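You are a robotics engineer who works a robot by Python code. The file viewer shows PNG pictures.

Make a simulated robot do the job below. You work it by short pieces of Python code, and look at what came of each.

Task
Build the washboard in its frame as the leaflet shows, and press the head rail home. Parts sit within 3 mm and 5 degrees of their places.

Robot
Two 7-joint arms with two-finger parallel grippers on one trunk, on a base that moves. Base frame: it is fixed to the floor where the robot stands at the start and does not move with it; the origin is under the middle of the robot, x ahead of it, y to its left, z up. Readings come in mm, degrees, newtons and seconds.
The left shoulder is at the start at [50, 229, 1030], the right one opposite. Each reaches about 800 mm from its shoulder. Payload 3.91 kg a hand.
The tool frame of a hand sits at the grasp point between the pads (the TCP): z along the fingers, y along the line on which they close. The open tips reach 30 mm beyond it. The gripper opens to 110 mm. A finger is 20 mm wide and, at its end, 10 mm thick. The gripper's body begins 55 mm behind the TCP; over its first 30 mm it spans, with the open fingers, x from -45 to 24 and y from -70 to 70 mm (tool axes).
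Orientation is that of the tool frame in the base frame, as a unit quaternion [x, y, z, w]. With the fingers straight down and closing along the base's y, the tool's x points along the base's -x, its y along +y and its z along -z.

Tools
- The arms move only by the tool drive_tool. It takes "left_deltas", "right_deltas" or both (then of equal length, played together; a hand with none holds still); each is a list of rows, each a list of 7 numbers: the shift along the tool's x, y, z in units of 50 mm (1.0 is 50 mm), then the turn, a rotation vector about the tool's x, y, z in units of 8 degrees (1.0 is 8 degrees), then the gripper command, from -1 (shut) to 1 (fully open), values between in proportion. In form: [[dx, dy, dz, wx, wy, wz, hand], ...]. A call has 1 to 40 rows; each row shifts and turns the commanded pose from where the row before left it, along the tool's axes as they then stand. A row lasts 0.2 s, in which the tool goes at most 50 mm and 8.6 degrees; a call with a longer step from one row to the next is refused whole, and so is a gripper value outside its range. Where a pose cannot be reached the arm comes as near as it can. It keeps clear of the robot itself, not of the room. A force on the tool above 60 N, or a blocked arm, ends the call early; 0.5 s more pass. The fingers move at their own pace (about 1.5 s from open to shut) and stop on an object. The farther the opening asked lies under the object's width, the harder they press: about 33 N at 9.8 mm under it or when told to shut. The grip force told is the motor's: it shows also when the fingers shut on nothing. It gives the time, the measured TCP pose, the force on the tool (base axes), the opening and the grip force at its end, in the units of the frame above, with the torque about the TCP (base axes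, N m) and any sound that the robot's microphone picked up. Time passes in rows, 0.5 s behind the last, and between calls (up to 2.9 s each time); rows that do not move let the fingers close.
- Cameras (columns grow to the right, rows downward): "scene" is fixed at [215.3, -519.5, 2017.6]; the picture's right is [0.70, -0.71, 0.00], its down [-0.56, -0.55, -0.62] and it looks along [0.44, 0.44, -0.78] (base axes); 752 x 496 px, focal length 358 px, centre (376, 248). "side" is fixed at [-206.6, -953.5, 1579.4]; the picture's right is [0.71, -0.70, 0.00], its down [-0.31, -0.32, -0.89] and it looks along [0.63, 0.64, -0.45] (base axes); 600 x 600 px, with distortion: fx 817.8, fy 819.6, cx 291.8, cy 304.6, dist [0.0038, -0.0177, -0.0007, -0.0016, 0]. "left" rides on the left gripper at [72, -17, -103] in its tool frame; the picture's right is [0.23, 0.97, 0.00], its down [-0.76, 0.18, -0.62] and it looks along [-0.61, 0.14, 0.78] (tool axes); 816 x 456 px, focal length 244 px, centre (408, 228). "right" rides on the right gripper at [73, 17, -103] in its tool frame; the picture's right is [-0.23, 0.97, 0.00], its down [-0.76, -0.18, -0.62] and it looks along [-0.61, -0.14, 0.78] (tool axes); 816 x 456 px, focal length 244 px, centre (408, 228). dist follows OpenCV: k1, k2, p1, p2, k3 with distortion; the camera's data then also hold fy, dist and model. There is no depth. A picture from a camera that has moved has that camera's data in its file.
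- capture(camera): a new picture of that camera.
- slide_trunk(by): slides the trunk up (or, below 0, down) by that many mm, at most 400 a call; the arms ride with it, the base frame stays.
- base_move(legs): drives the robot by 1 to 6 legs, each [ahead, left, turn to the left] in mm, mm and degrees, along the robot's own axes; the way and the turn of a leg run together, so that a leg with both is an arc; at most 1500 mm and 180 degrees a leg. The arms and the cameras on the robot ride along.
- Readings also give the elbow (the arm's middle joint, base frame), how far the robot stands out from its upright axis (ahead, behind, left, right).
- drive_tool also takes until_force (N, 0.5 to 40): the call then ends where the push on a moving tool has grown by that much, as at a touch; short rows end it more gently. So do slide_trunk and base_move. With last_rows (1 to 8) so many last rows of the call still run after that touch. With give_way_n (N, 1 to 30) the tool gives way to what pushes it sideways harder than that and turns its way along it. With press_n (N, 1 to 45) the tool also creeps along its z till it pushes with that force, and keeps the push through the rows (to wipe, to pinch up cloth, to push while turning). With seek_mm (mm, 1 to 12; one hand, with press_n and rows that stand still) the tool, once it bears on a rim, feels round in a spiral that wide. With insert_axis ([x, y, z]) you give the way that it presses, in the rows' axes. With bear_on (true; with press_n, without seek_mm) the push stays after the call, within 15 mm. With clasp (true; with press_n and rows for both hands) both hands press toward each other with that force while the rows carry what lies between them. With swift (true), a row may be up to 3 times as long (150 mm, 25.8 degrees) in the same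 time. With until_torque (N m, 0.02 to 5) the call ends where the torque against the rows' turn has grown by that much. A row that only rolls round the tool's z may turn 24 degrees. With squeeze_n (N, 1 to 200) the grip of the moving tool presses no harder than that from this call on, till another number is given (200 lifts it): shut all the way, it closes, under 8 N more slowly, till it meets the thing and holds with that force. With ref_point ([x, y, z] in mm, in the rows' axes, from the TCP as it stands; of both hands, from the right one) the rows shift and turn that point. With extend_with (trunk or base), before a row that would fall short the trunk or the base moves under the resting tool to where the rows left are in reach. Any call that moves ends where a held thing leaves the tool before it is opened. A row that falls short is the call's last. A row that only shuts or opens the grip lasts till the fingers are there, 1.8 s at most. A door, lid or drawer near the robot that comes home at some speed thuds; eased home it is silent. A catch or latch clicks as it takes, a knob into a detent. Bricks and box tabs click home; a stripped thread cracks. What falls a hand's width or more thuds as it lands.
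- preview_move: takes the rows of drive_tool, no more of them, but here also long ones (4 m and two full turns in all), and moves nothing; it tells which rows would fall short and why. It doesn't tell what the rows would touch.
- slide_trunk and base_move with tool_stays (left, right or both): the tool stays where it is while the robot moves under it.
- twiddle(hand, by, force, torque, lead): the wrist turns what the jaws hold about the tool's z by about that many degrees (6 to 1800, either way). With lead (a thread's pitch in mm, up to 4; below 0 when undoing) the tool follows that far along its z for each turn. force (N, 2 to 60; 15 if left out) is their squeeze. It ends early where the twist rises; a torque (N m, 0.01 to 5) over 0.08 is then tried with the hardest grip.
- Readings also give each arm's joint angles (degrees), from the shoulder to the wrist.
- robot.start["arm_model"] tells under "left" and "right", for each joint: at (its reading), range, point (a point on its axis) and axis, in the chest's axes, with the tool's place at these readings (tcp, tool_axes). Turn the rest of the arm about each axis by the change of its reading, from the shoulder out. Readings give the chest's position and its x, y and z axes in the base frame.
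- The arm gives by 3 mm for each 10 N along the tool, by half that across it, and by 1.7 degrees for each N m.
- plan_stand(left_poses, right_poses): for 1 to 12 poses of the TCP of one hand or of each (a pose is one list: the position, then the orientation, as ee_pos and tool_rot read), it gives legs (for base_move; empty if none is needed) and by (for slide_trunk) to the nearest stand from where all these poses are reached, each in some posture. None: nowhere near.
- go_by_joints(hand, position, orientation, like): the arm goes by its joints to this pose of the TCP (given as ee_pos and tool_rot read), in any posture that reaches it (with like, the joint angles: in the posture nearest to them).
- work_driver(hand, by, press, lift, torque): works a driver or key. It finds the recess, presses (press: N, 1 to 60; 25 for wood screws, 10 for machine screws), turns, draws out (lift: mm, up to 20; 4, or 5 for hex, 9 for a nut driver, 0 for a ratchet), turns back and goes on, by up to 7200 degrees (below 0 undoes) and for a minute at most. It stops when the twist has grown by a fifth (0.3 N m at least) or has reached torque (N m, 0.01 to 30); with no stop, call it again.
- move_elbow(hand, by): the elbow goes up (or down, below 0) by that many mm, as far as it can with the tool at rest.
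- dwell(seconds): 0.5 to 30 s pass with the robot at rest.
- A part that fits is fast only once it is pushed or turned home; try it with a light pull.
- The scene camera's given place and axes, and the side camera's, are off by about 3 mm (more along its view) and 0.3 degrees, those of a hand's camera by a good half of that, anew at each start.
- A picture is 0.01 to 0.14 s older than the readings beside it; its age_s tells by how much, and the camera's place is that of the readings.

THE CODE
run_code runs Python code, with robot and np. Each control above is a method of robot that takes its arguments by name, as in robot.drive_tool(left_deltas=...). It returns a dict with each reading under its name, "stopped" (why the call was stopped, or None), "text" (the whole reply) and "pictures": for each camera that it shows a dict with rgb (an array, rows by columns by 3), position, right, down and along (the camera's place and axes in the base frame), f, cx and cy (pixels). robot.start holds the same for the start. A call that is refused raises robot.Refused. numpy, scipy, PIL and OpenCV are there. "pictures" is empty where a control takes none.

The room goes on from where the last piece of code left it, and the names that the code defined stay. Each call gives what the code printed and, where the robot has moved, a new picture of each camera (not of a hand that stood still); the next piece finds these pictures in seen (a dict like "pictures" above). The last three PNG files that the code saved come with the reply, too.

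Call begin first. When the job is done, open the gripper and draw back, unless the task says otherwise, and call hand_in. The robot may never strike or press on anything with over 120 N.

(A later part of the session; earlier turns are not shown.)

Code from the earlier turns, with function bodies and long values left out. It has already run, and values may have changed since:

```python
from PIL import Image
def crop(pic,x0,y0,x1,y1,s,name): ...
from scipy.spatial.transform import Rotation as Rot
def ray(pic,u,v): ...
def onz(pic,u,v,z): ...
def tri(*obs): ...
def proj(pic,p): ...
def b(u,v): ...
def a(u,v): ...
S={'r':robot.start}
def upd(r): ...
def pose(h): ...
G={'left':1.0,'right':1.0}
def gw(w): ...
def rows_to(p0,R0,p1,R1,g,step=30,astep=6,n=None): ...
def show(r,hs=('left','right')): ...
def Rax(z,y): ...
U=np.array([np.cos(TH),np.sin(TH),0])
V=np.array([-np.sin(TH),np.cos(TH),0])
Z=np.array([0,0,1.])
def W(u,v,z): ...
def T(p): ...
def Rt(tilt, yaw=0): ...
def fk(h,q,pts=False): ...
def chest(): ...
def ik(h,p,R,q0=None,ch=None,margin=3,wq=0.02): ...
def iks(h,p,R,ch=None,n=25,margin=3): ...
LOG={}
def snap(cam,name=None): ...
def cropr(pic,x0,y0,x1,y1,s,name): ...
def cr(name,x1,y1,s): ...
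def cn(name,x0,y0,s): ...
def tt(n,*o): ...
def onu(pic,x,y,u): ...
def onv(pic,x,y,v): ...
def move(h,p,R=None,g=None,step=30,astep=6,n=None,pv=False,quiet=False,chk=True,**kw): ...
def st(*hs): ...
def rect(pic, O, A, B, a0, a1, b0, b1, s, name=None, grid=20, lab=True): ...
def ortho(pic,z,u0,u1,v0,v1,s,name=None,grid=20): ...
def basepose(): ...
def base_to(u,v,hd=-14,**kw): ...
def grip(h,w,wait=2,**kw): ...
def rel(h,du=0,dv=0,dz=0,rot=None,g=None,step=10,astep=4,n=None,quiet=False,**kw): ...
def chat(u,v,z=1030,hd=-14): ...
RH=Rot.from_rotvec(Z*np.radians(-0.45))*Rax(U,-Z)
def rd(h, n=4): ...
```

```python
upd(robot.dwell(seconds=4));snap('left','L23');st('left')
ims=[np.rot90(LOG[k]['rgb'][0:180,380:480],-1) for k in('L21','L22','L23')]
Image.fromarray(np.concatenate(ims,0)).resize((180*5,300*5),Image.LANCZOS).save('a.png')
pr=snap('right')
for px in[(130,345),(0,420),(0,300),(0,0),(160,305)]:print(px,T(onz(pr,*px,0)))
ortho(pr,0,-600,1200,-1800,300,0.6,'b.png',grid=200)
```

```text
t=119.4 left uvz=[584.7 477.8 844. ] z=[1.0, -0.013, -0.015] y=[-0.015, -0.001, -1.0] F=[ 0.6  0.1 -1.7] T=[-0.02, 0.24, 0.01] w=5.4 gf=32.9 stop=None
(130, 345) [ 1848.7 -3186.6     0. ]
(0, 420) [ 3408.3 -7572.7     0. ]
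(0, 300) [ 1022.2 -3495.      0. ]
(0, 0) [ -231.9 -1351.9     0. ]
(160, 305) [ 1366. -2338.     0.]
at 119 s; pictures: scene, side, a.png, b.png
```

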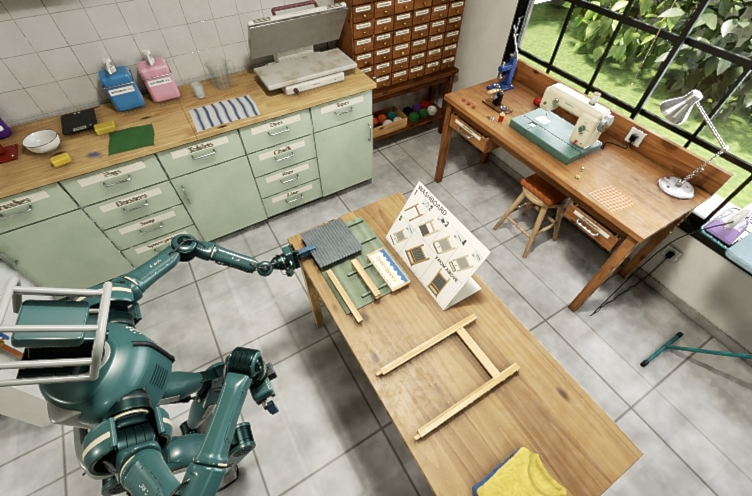

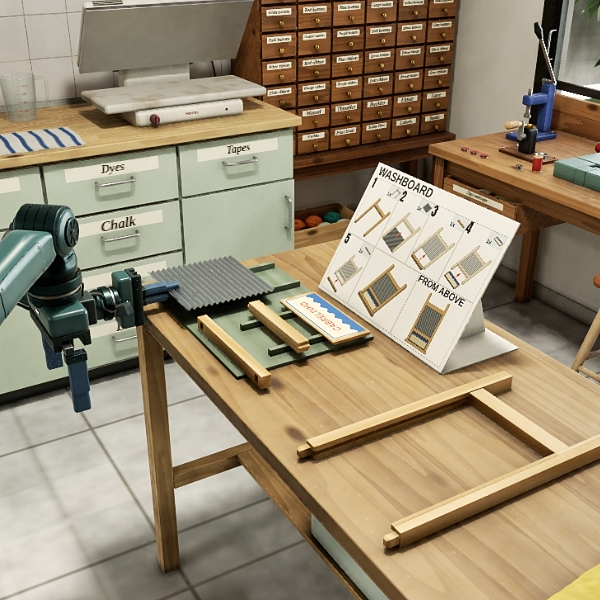

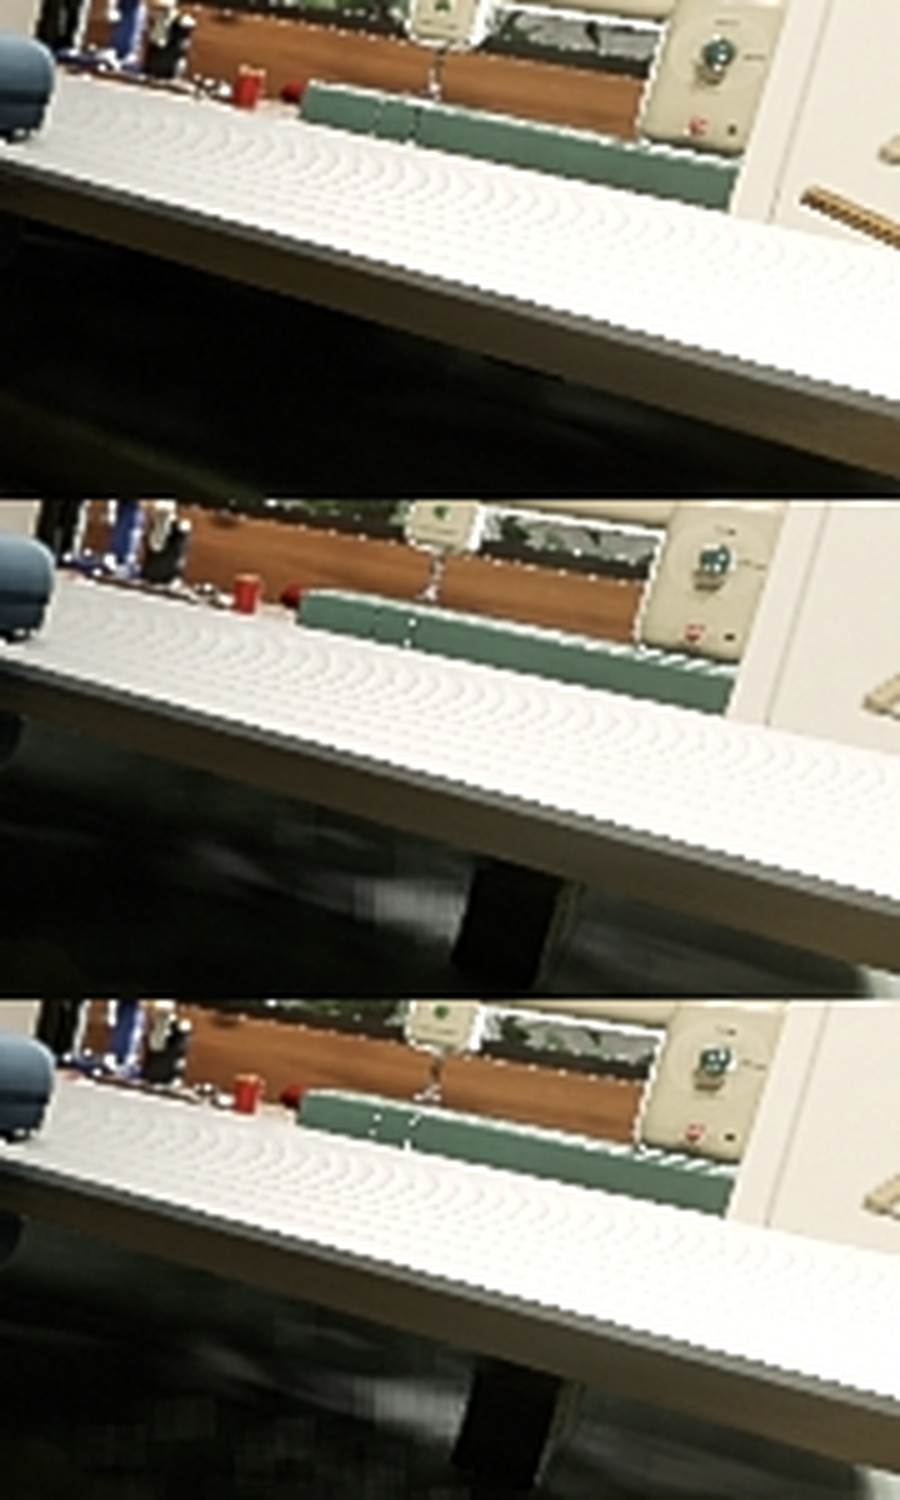

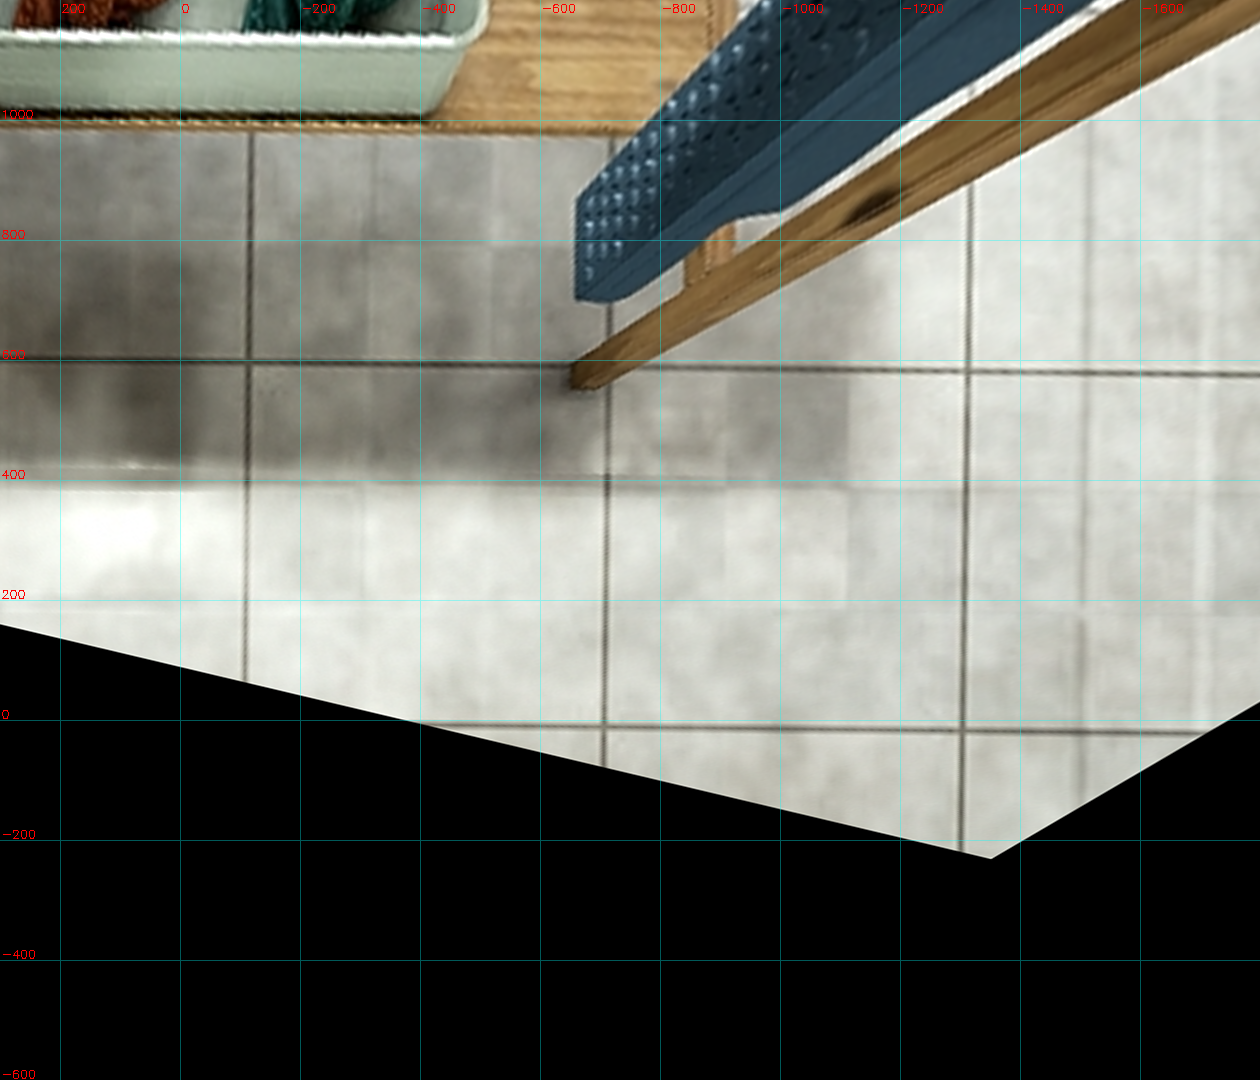

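```python
def ikm(h,p,R,q0,ch,margins=(30,25,20,15,10,5)):
    for m in margins:
        q,e,ea=ik(h,p,R,q0,ch,margin=m)
        if e<1 and ea<.5: return m,q.round().astype(int).tolist()
    return None
q0=S['r']['left_joint angles']
for ub,vb,zc in[(-130,-350,1030),(-130,-400,1030),(-130,-450,1030),(-130,-350,1100),(-100,-400,1100),(-170,-400,1030)]:
    print(ub,vb,zc,[ikm('left',W(u,-214,813),RH,q0,chat(ub,vb,zc)) for u in(360,510)])
    for pr_,Rr in[(W(560,-260,930),Rt(25,35)),(W(600,-300,900),Rt(35,45))]:
        print('    R',ikm('right',pr_,Rr,S['r']['right_joint angles'],chat(ub,vb,zc)))
```

```text
-130 -350 1030 [(20, [77, 36, -123, 119, -30, -93, -152]), (25, [79, 29, -115, 89, -24, -68, -147])]
    R None
    R None
-130 -400 1030 [(20, [75, 47, -121, 121, -36, -86, -152]), (25, [77, 37, -112, 91, -29, -63, -147])]
    R None
    R None
-130 -450 1030 [(20, [69, 59, -113, 122, -42, -75, -152]), (30, [79, 43, -115, 91, -33, -59, -142])]
    R None
    R None
-130 -350 1100 [(20, [61, 36, -114, 108, -41, -88, -152]), (30, [68, 25, -113, 78, -33, -66, -142])]
    R None
    R None
-100 -400 1100 [(25, [64, 44, -122, 114, -45, -89, -147]), (30, [67, 35, -111, 87, -38, -67, -142])]
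    R None
    R None
-170 -400 1030 [(20, [74, 46, -115, 114, -34, -79, -152]), (30, [79, 32, -115, 80, -27, -58, -142])]
    R None
    R None
at 119 s; pictures: none, as the robot has not moved
```

```python
move('left',W(575,478,885),step=8)
move('left',W(500,400,885),step=10)
base_to(-90,-385)
st();print(S['r']['left_joint angles'])
snap('left','L24')
```

```text
t=121.0 left uvz=[573.3 478.9 884.4] z=[1.0, -0.013, -0.015] y=[-0.015, -0.001, -1.0] F=[ 0.2  0.5 -1.9] T=[-0.01, 0.3, 0.03] w=5.4 gf=32.7 stop=None
t=123.7 left uvz=[500.8 397.7 884.1] z=[1.0, -0.013, -0.015] y=[-0.015, -0.001, -1.0] F=[-0.5 -0.6 -2.1] T=[-0.01, 0.24, 0.01] w=5.4 gf=33.0 stop=None
base (array([-110.2,  -55.3]), -13.8) stopped in leg 1: the robot was blocked (the scanner: something stands in the base's way); the commanded pose is now the measured one [663.0, 295.0, 485.0, 548.0]
t=130.8 left uvz=[520.3 124.4 883.7] z=[1.0, -0.013, -0.015] y=[-0.015, -0.001, -1.0] F=[-0.6 -0.4 -1.9] T=[-0.01, 0.31, -0.02] w=5.4 gf=32.9 stop=stopped in leg 1: the robot was blocked (the scanner: something stands in the base's way); the commanded pose is now the measured one
t=130.8 right uvz=[ 267.3 -313.2 1029.9] z=[0.002, 0.0, -1.0] y=[0.0, 1.0, 0.0] F=[ 0.5 -0.3  0.3] T=[-0.03, -0.01, 0.01] w=110.2 gf=0.0 stop=stopped in leg 1: the robot was blocked (the scanner: something stands in the base's way); the commanded pose is now the measured one
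[81.7, 40.8, -105.8, 100.2, -20.1, -62.8, -158.2]
at 131 s; pictures: scene, right, left, side
```

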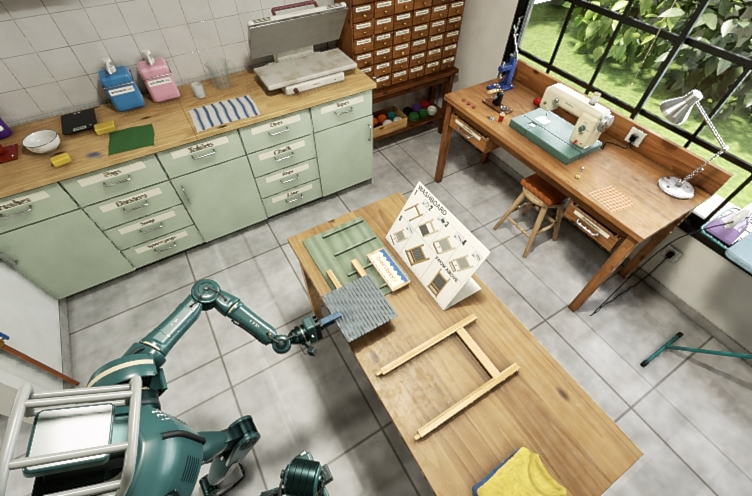

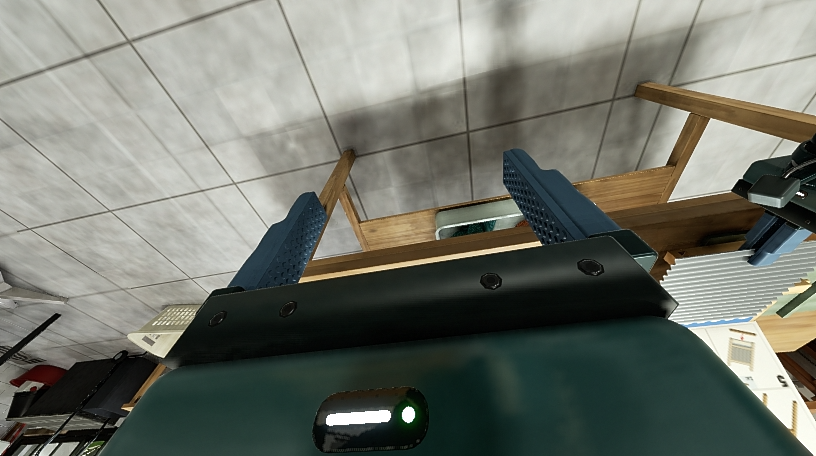

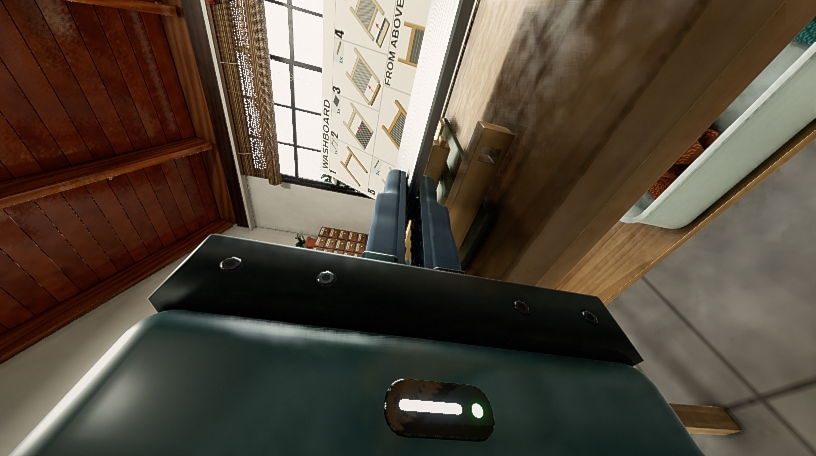

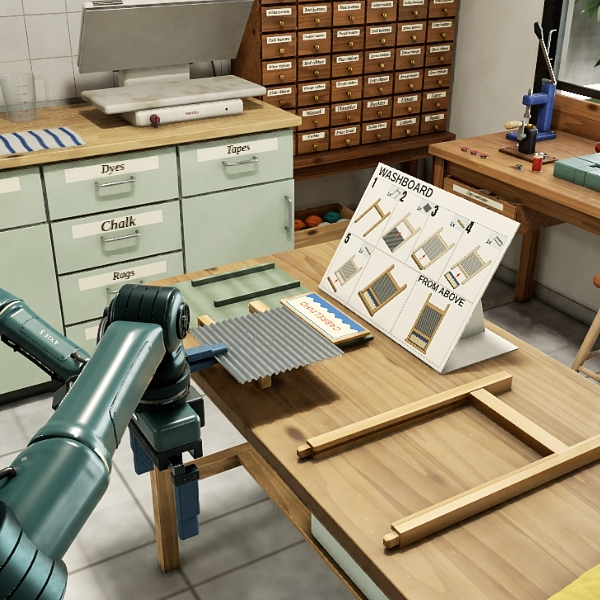

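```python
print(S['r']['text'])
move('right',W(260,-400,1030),Rt(0,-90))
snap('right','R11')
move('right',W(220,-430,1030),Rt(0,-140))
snap('right','R12')
cropr(LOG['R11'],0,0,816,456,1.7,'a.png')
ortho(LOG['R12'],0,-900,600,-1500,100,0.7,'b.png',grid=100)
```

```text
t: 130.8
left_ee_pos: [534.9, -5.2, 883.7]
left_tool_rot: [-0.435, 0.564, -0.556, 0.428]
left_force: [-0.7, -0.2, -1.9]
left_wrist_torque: [0.06, 0.3, -0.02]
left_grip_width: 5.4
left_grip_force: 32.9
left_joint angles: [81.7, 40.8, -105.8, 100.2, -20.1, -62.8, -158.2]
left_elbow: [266.7, 313.2, 989.5]
right_ee_pos: [183.6, -368.6, 1029.9]
right_tool_rot: [0.122, 0.993, 0.0, 0.001]
right_force: [0.4, -0.4, 0.3]
right_wrist_torque: [-0.03, 0.0, 0.01]
right_grip_width: 110.2
right_grip_force: 0.0
right_joint angles: [142.4, 56.3, -118.1, 111.1, -58.8, 96.5, -130.2]
right_elbow: [-72.1, -529.9, 1173.6]
trunk travel left (down, up): [-252.0, 251.0]
robot x, y, heading: [-120.3, -27.0, -13.8]
stands out: [663.0, 295.0, 485.0, 548.0]
chest position: [-120.3, -24.0, 1032.9]
chest axes: [[0.9707, -0.2404, -0.0003], [0.2404, 0.9707, -0.0001], [0.0003, 0.0, 1.0]]
stops so far: 1
stopped in leg 1: the robot was blocked (the scanner: something stands in the base's way); the commanded pose is now the measured one
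t=134.1 right uvz=[ 259.3 -402.5 1028.2] z=[-0.002, 0.007, -1.0] y=[1.0, 0.001, -0.002] F=[-0.6 -0.5  0. ] T=[0.02, 0.0, 0.01] w=110.2 gf=0.0 stop=None
t=136.3 right uvz=[ 218.9 -427.9 1030. ] z=[0.001, -0.006, -1.0] y=[0.641, -0.767, 0.005] F=[-1.3 -0.2 -0.2] T=[0.0, 0.02, 0.0] w=110.2 gf=0.0 stop=None
at 136 s; pictures: scene, right, side, a.png, b.png
```

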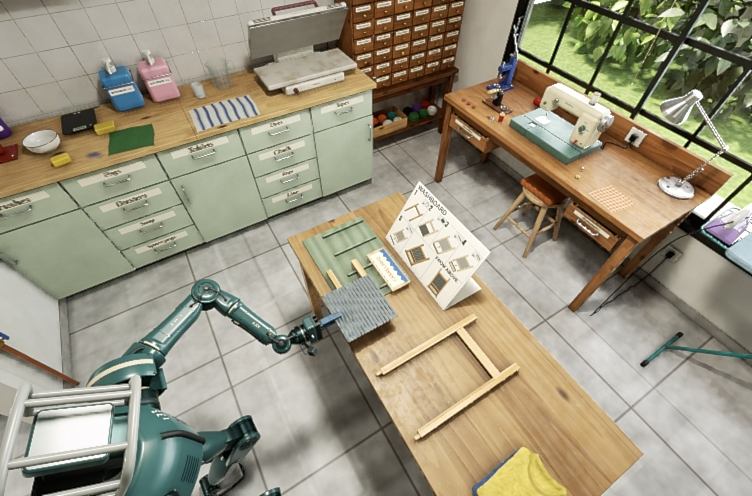

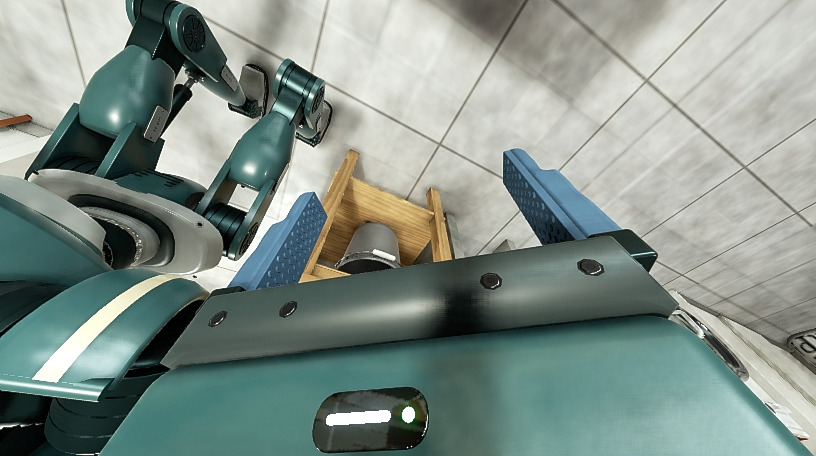

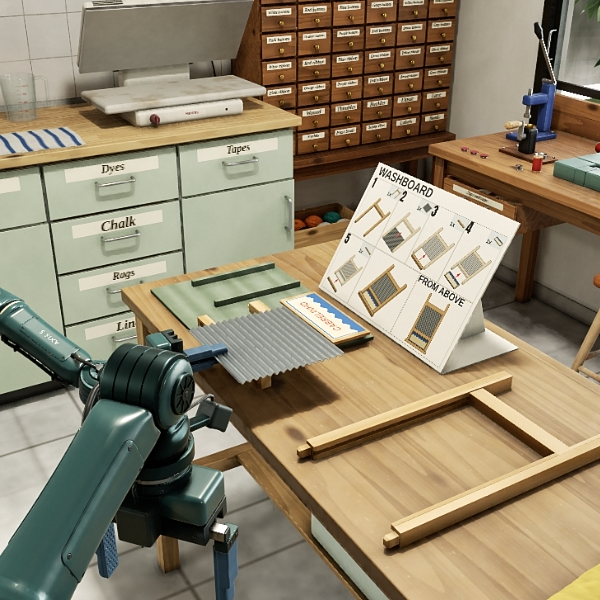

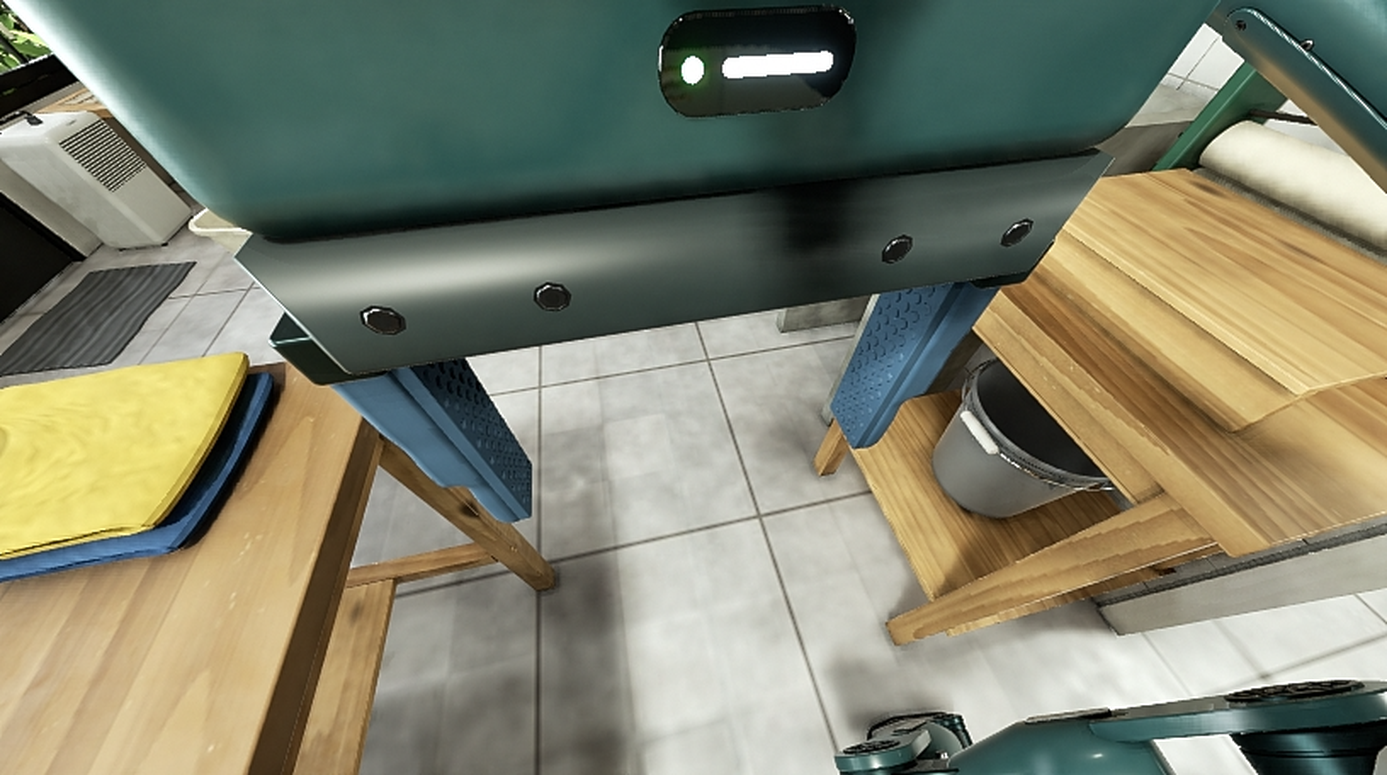

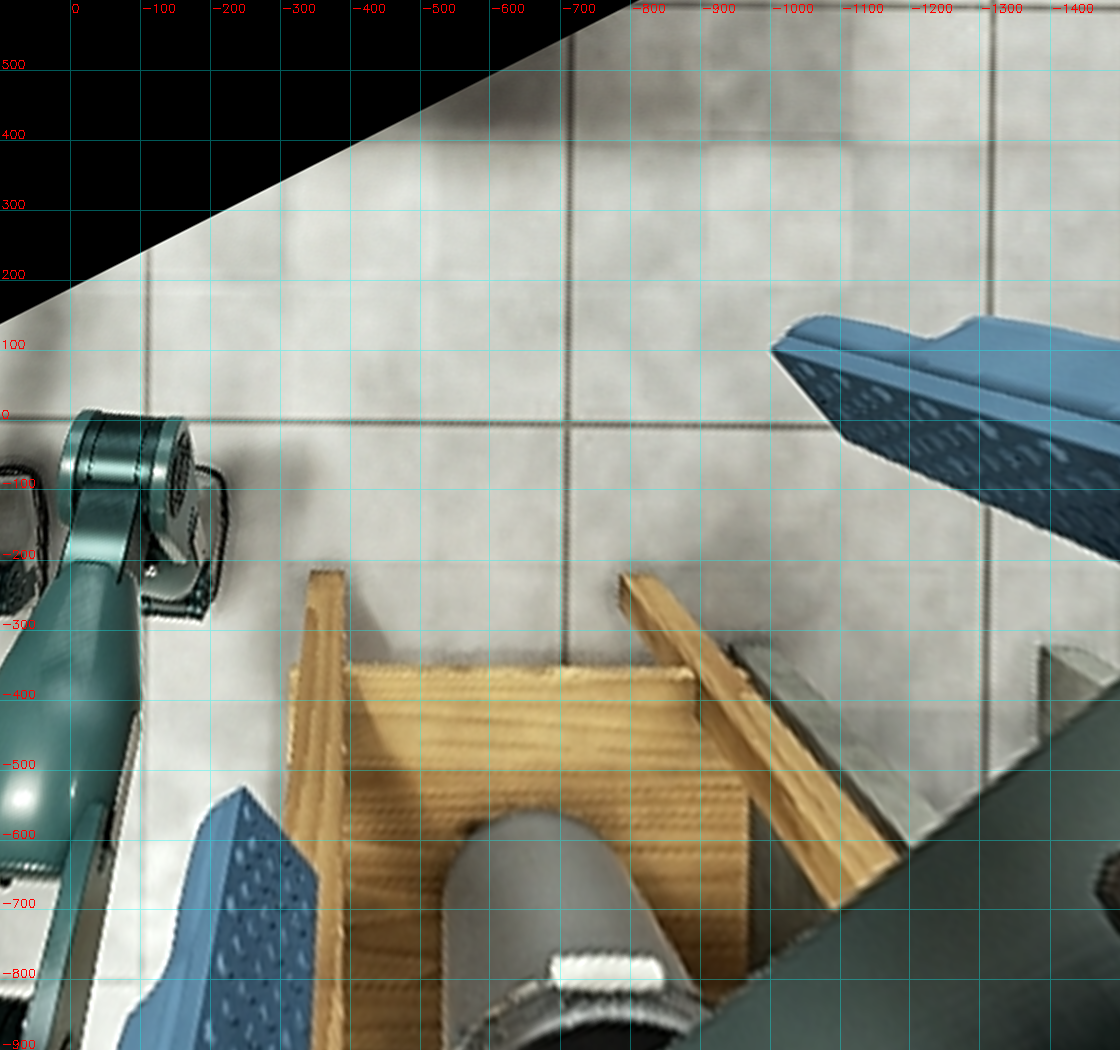

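```python
p11=LOG['R11'];p12=LOG['R12']
c11=lambda X,Y:(816-X/1.7,456-Y/1.7)
for z in(650,700,750,800):print(z,T(onz(p11,*c11(1232,556),z)),T(onz(p11,*c11(1232,432),z)),T(onz(p11,*c11(1210,160),z)))
print('leg',T(onz(p11,*c11(892,640),0)),T(onz(p11,*c11(820,473),0)))
q0=S['r']['left_joint angles']
def ikm(h,p,R,q0,ch,margins=(30,25,20,15,10,5)):
    for m in margins:
        q,e,ea=ik(h,p,R,q0,ch,margin=m)
        if e<1 and ea<.5:
            el=ch[1]@fk(h,q,True)[2][3]+ch[0]
            return m,q.round().astype(int).tolist(),T(el).round().astype(int).tolist()
    return None
for ub,vb,zc,hd in[(120,-560,1230,-14),(120,-520,1230,-14),(120,-620,1130,-14),(120,-650,1030,-14),(120,-560,1200,16),(120,-620,1100,16),(120,-600,1100,46),(120,-650,1030,46)]:
    print(ub,vb,zc,hd,[ikm('left',W(u,-214,813),RH,q0,chat(ub,vb,zc,hd)) for u in(360,510)])
```

```text
650 [-348.8 -325.5  650. ] [-516. -455.  650.] [-1318.7 -1135.    650. ]
700 [-284.  -325.8  700. ] [-433.7 -442.   700. ] [-1153.1 -1051.3   700. ]
750 [-219.1 -326.2  750. ] [-351.5 -428.9  750. ] [-987.5 -967.6  750. ]
800 [-154.2 -326.6  800. ] [-269.3 -415.8  800. ] [-822.  -883.9  800. ]
leg [-214.6 -354.     0. ] [-227.4 -793.2    0. ]
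120 -560 1230 -14 [(30, [-10, 63, -77, 97, -94, -85, -124], [147, -64, 1073]), (30, [39, 57, -117, 90, -70, -83, -120], [279, -81, 1081])]
120 -520 1230 -14 [(30, [-9, 59, -78, 100, -94, -85, -130], [147, -35, 1055]), (30, [38, 53, -116, 93, -68, -85, -125], [288, -54, 1067])]
120 -620 1130 -14 [(25, [3, 85, -93, 115, -90, -90, -119], [171, -84, 1085]), (30, [49, 78, -117, 107, -75, -72, -119], [224, -91, 1071])]
120 -650 1030 -14 [(15, [42, 110, -123, 129, -97, -76, -111], [101, -125, 1092]), (20, [64, 98, -117, 121, -77, -54, -119], [142, -112, 1033])]
120 -560 1200 16 [(30, [43, 52, -117, 100, -88, -66, -126], [47, -67, 1046]), (30, [54, 33, -117, 81, -74, -58, -122], [156, -95, 1036])]
120 -620 1100 16 [(25, [62, 69, -122, 115, -87, -55, -122], [-2, -98, 1031]), (30, [68, 47, -117, 97, -71, -49, -123], [117, -108, 1009])]
120 -600 1100 46 [(30, [67, 34, -117, 98, -89, -38, -115], [-67, -153, 988]), (30, [69, 7, -117, 70, -83, -35, -106], [73, -184, 982])]
120 -650 1030 46 [(30, [79, 38, -117, 101, -90, -32, -105], [-84, -189, 972]), (15, [37, 4, -45, 73, -84, 20, -157], [39, -317, 791])]
at 136 s; pictures: none, as the robot has not moved
```

```python
move('right',W(240,-380,1030),Rt(0,-40))
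r=upd(robot.slide_trunk(by=190,tool_stays='left'));st();print(r['left_joint angles'],r['chest position'])
base_to(135,-60,tool_stays='left');st();print(S['r']['left_joint angles'])
```

```text
t=140.0 right uvz=[ 240.6 -380.1 1030. ] z=[-0.002, -0.008, -1.0] y=[0.641, 0.768, -0.007] F=[ 0.   0.3 -0.2] T=[-0.01, -0.0, -0.01] w=110.2 gf=0.0 stop=None
t=143.4 left uvz=[521.3 123.7 883.1] z=[1.0, -0.011, -0.017] y=[-0.017, -0.001, -1.0] F=[ 0.1 -0.5 -3.1] T=[0.02, 0.25, -0.01] w=5.4 gf=33.0 stop=None
t=143.4 right uvz=[ 239.6 -379.5 1219.7] z=[-0.001, -0.006, -1.0] y=[0.645, 0.764, -0.005] F=[ 0.  -0.5 -0.5] T=[0.02, 0.01, 0.0] w=110.2 gf=0.1 stop=None
[61.4, 27.2, -111.0, 71.0, -41.3, -62.4, -135.2] [-121.2, -23.5, 1221.8]
base (array([126.8, -58.1]), -13.9) None [418.0, 295.0, 499.0, 580.0]
t=149.0 left uvz=[520.1 125.5 883.3] z=[1.0, -0.013, -0.015] y=[-0.015, -0.001, -1.0] F=[-0.  -0.2 -2.1] T=[0.02, 0.28, -0.03] w=5.4 gf=33.0 stop=None
t=149.0 right uvz=[ 484.3 -385.5 1220.8] z=[-0.001, -0.006, -1.0] y=[0.645, 0.764, -0.005] F=[-0.  -0.6 -0.6] T=[-0.0, -0.03, -0.01] w=110.2 gf=0.1 stop=None
[48.8, 43.4, -120.6, 113.3, -56.4, -95.5, -148.3]
at 149 s; pictures: scene, right, side
```

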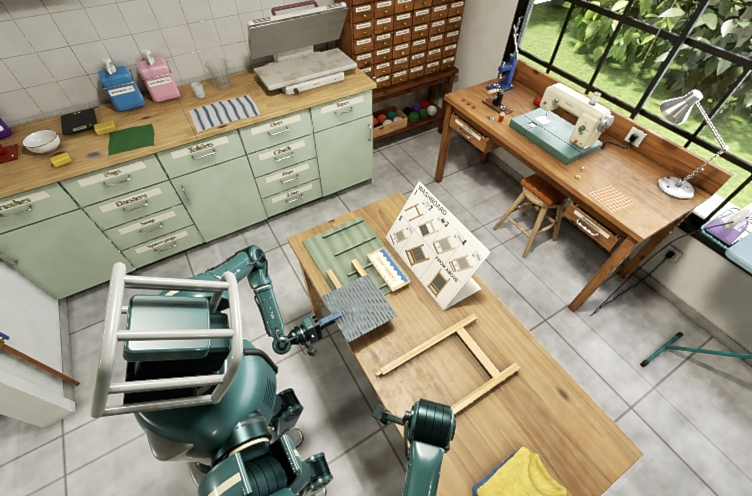

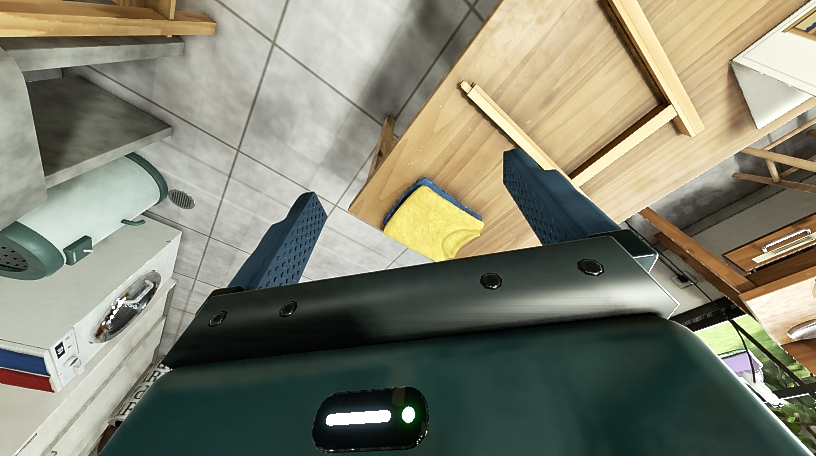

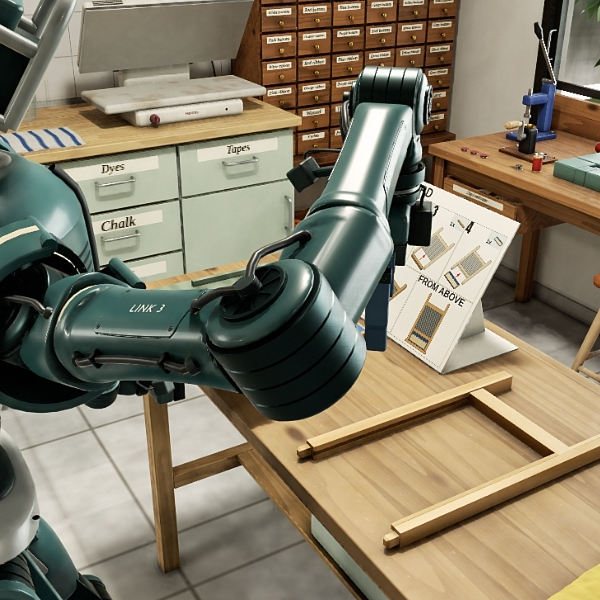

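```python
base_to(135,-220,tool_stays='left');st('left');print(S['r']['left_joint angles'])
if not S['r']['stopped']:
    base_to(135,-558);st();print(S['r']['left_joint angles'])
snap('left','L25')
```

```text
base (array([ 141.5, -217.7]), -13.9) None [410.0, 295.0, 581.0, 580.0]
t=152.9 left uvz=[520.6 124.8 883.1] z=[1.0, -0.013, -0.015] y=[-0.015, -0.001, -1.0] F=[-0.1  0.4 -2.9] T=[-0.01, 0.25, 0.01] w=5.4 gf=33.4 stop=None
[53.2, 68.3, -126.8, 110.4, -68.8, -82.0, -127.3]
base (array([ 134.9, -559.8]), -13.7) None [410.0, 295.0, 580.0, 581.0]
t=156.3 left uvz=[ 512.5 -212.7  884. ] z=[1.0, -0.005, -0.017] y=[-0.017, -0.001, -1.0] F=[-0.8  0.  -3.6] T=[-0.0, 0.31, 0.0] w=5.4 gf=33.0 stop=None
t=156.3 right uvz=[ 489.  -884.1 1220. ] z=[0.001, -0.004, -1.0] y=[0.641, 0.768, -0.003] F=[-0.1 -0.3  0.2] T=[-0.0, 0.02, 0.02] w=110.2 gf=0.1 stop=None
[53.2, 68.3, -126.8, 110.4, -68.8, -82.0, -127.2]
at 156 s; pictures: scene, right, left, side
```

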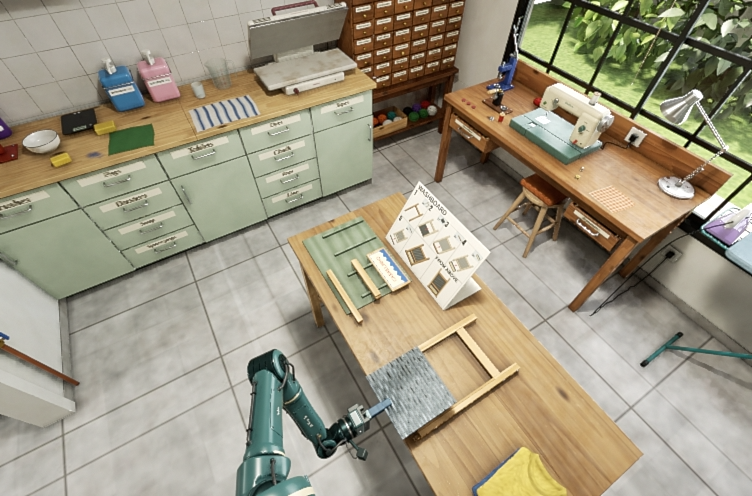

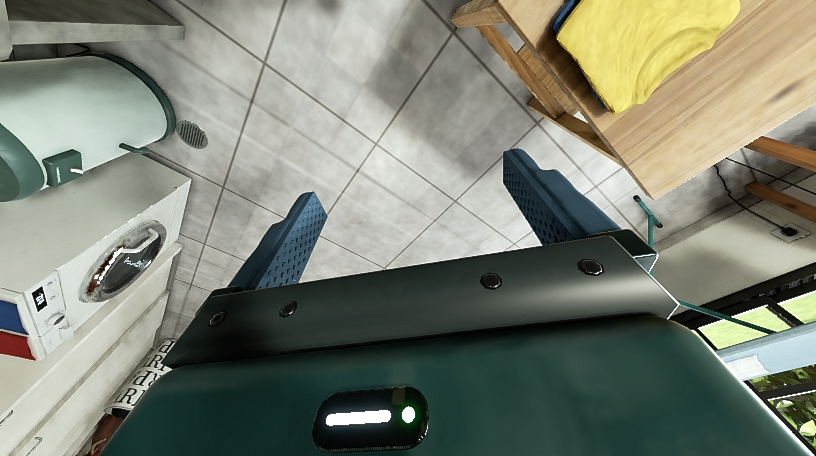

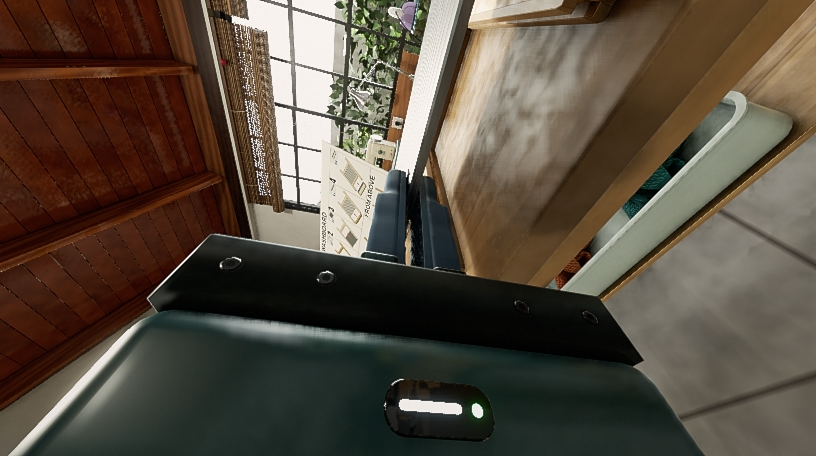

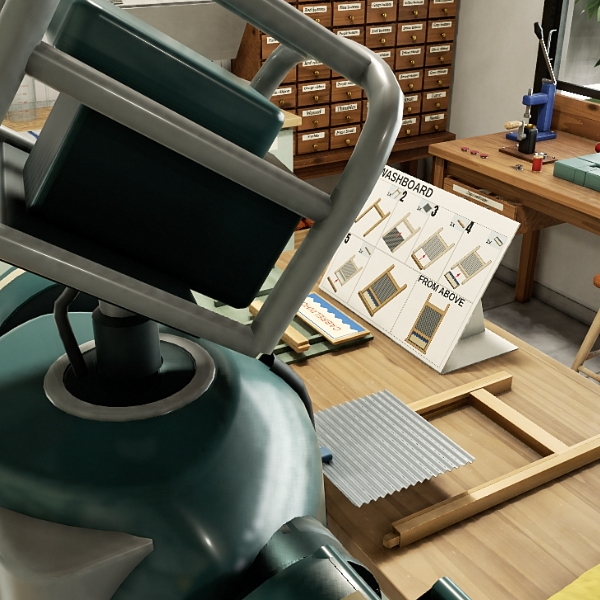

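```python
RH=Rot.from_rotvec(Z*np.radians(-0.4))*Rax(U,-Z)
move('left',W(362,-214,850),RH,step=10)
print(S['r']['left_joint angles'])
move('right',W(560,-560,1060),Rt(15,20))
move('right',W(590,-330,910),Rt(35,72))
print(S['r']['right_joint angles'])
snap('right','R13');snap('left','L26')
cropr(LOG['R13'],100,0,716,290,2.4,'a.png')
```

```text
t=159.9 left uvz=[ 361.7 -212.5  848. ] z=[1.0, -0.008, 0.003] y=[0.003, -0.006, -1.0] F=[ 0.4 -0.3 -2.8] T=[0.01, 0.24, 0.03] w=5.4 gf=33.2 stop=None
[22.3, 68.1, -119.0, 108.0, -85.4, -99.9, -127.1]
t=163.6 right uvz=[ 561.  -561.2 1060.5] z=[0.239, 0.087, -0.967] y=[-0.339, 0.941, 0.001] F=[ 0.3  0.6 -0.4] T=[-0.03, 0.01, 0.01] w=110.2 gf=0.0 stop=None
t=166.1 right uvz=[ 587.  -328.   911.9] z=[0.179, 0.546, -0.819] y=[-0.952, 0.306, -0.003] F=[ 0.4 -0.2 -0.6] T=[0.03, 0.05, -0.03] w=110.2 gf=0.1 stop=None
[82.8, -11.6, -112.2, 66.1, -95.3, 33.6, -168.4]
at 166 s; pictures: scene, right, left, side, a.png
```

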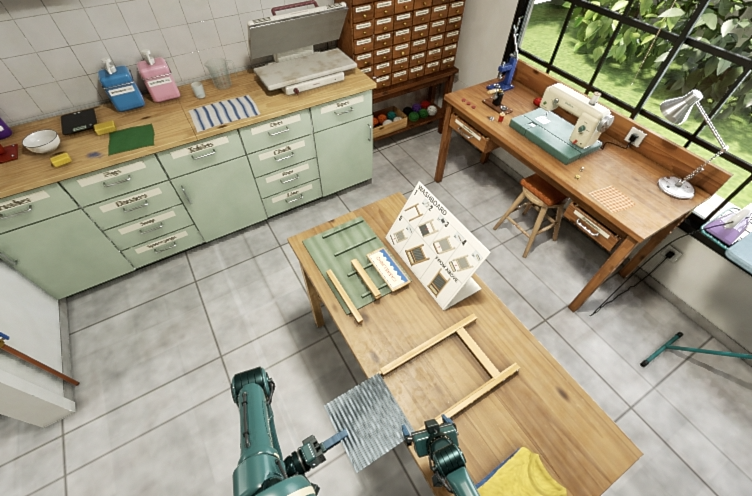

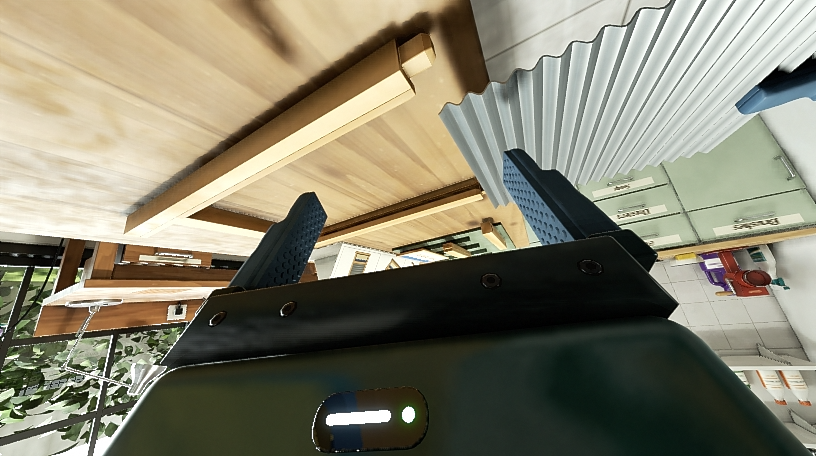

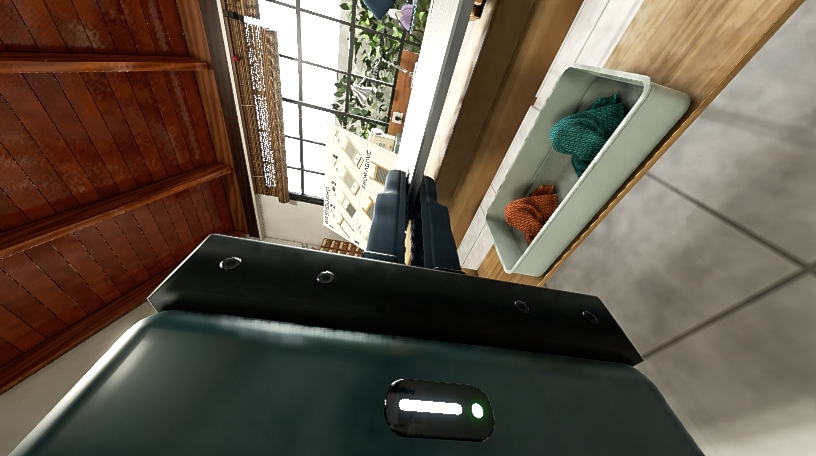

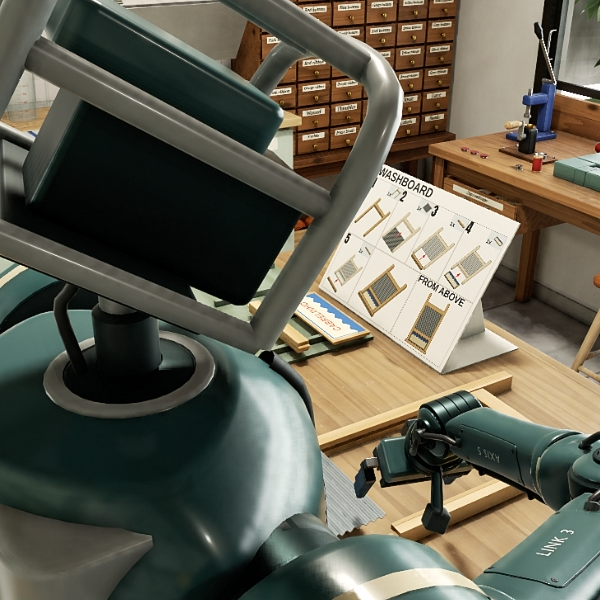

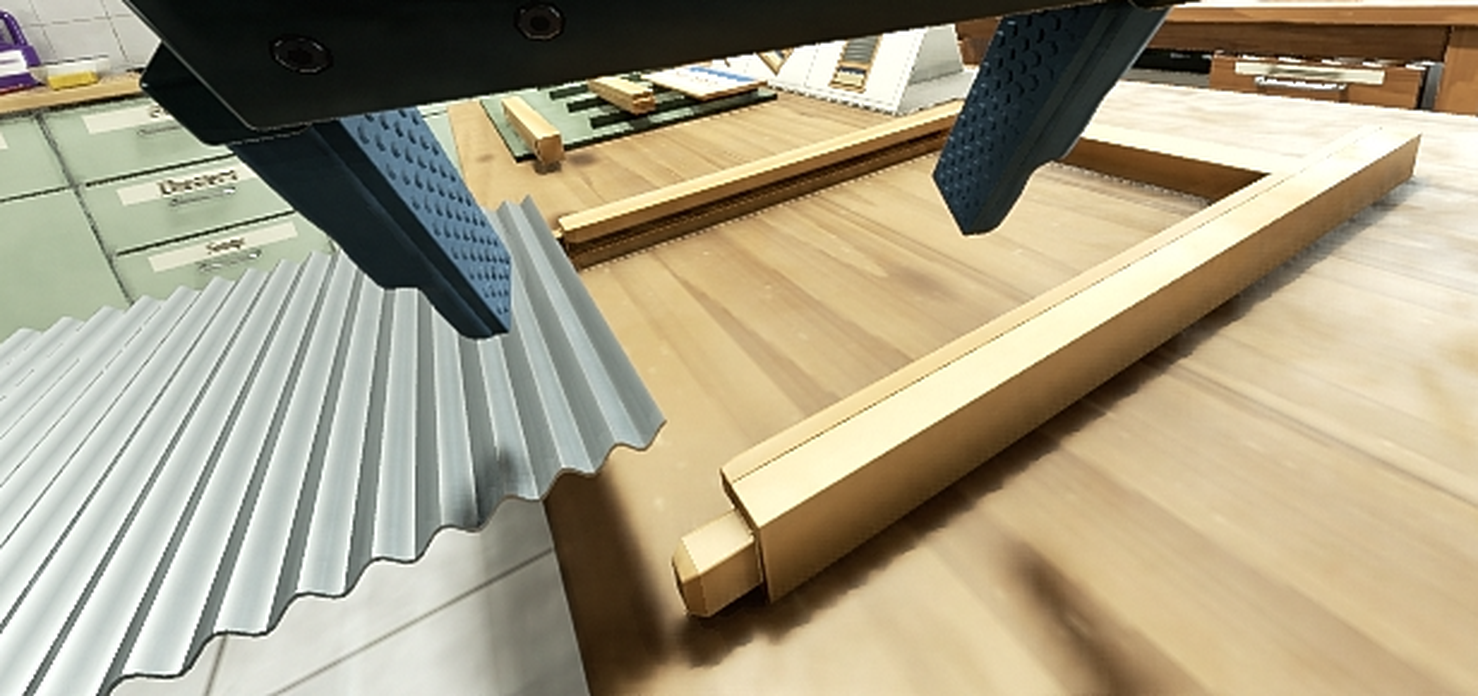

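```python
move('left',W(352,-214.5,817),RH,step=6,until_force=3)
snap('right','R14');snap('left','L27')
pA=pose('right')
move('right',W(575,-270,890),Rt(18,68))
snap('right','R15')
cropr(LOG['R14'],370,20,530,220,6,'a.png')
cropr(LOG['R15'],330,0,560,220,5,'b.png')
```

```text
t=167.9 left uvz=[ 353.6 -214.3  817.1] z=[1.0, -0.008, 0.001] y=[0.001, 0.006, -1.0] F=[-0.3 -0.3 -2.6] T=[0.02, 0.28, 0.02] w=5.4 gf=33.2 stop=None
Traceback (most recent call last):
  File "code42", line 5, in <module>
    move('right',W(575,-270,890),Rt(18,68))
    ~~~~^^^^^^^^^^^^^^^^^^^^^^^^^^^^^^^^^^^
  File "code14", line 10, in move
    if 'every row is in reach' not in r['text']: raise RuntimeError(r['text'])
                                                 ^^^^^^^^^^^^^^^^^^^^^^^^^^^^^
RuntimeError: right hand would fall short: row 2, 3 (row 2: joint 2, 7 at its end (1 is at the shoulder); short by 13.0 mm and 3.0 degrees; no clear posture reaches the last pose from here; it does with the base 71.0 mm ahead and 71.0 to the left; it does with the tool turned by [24.0, -18.0, 0.0] degrees about the base axes; with extend_with the robot looks for a place from which the rows are in reach)
at 168 s; pictures: scene, left, side
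```

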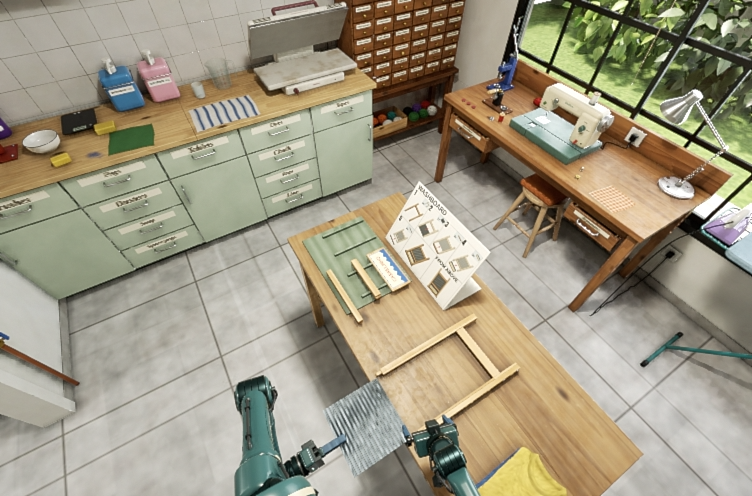

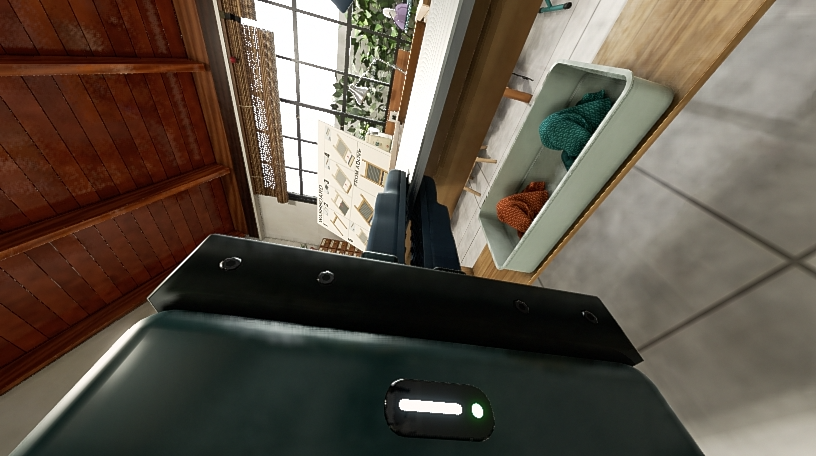

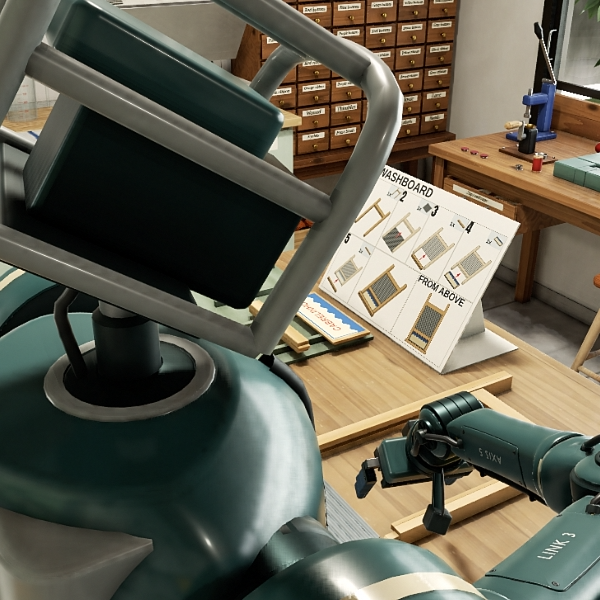

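```python
def ok(h,p,R,step=30):
    p0,R0=pose(h);rows=rows_to(p0,R0,p,R,G[h],step,6)
    return 'every row is in reach' in robot.preview_move(**{h+'_deltas':rows})['text']
for c in[(590,-300,885,30,20),(590,-310,885,30,30),(580,-320,885,25,35),(600,-310,885,35,30)]:
    o=ok('right',W(*c[:3]),Rt(*c[3:]));print(c,o)
    if o:
        move('right',W(*c[:3]),Rt(*c[3:]));break
snap('right','R15')
cropr(LOG['R14'],370,20,530,220,6,'a.png')
cropr(LOG['R15'],300,0,700,240,3.5,'b.png')
```

```text
(590, -300, 885, 30, 20) False
(590, -310, 885, 30, 30) True
t=169.9 right uvz=[ 590.3 -308.7  884.3] z=[0.434, 0.254, -0.864] y=[-0.505, 0.863, 0.0] F=[-0.  -0.3 -0.9] T=[-0.0, 0.01, 0.0] w=110.2 gf=0.1 stop=None
at 170 s; pictures: scene, right, side, a.png, b.png
```

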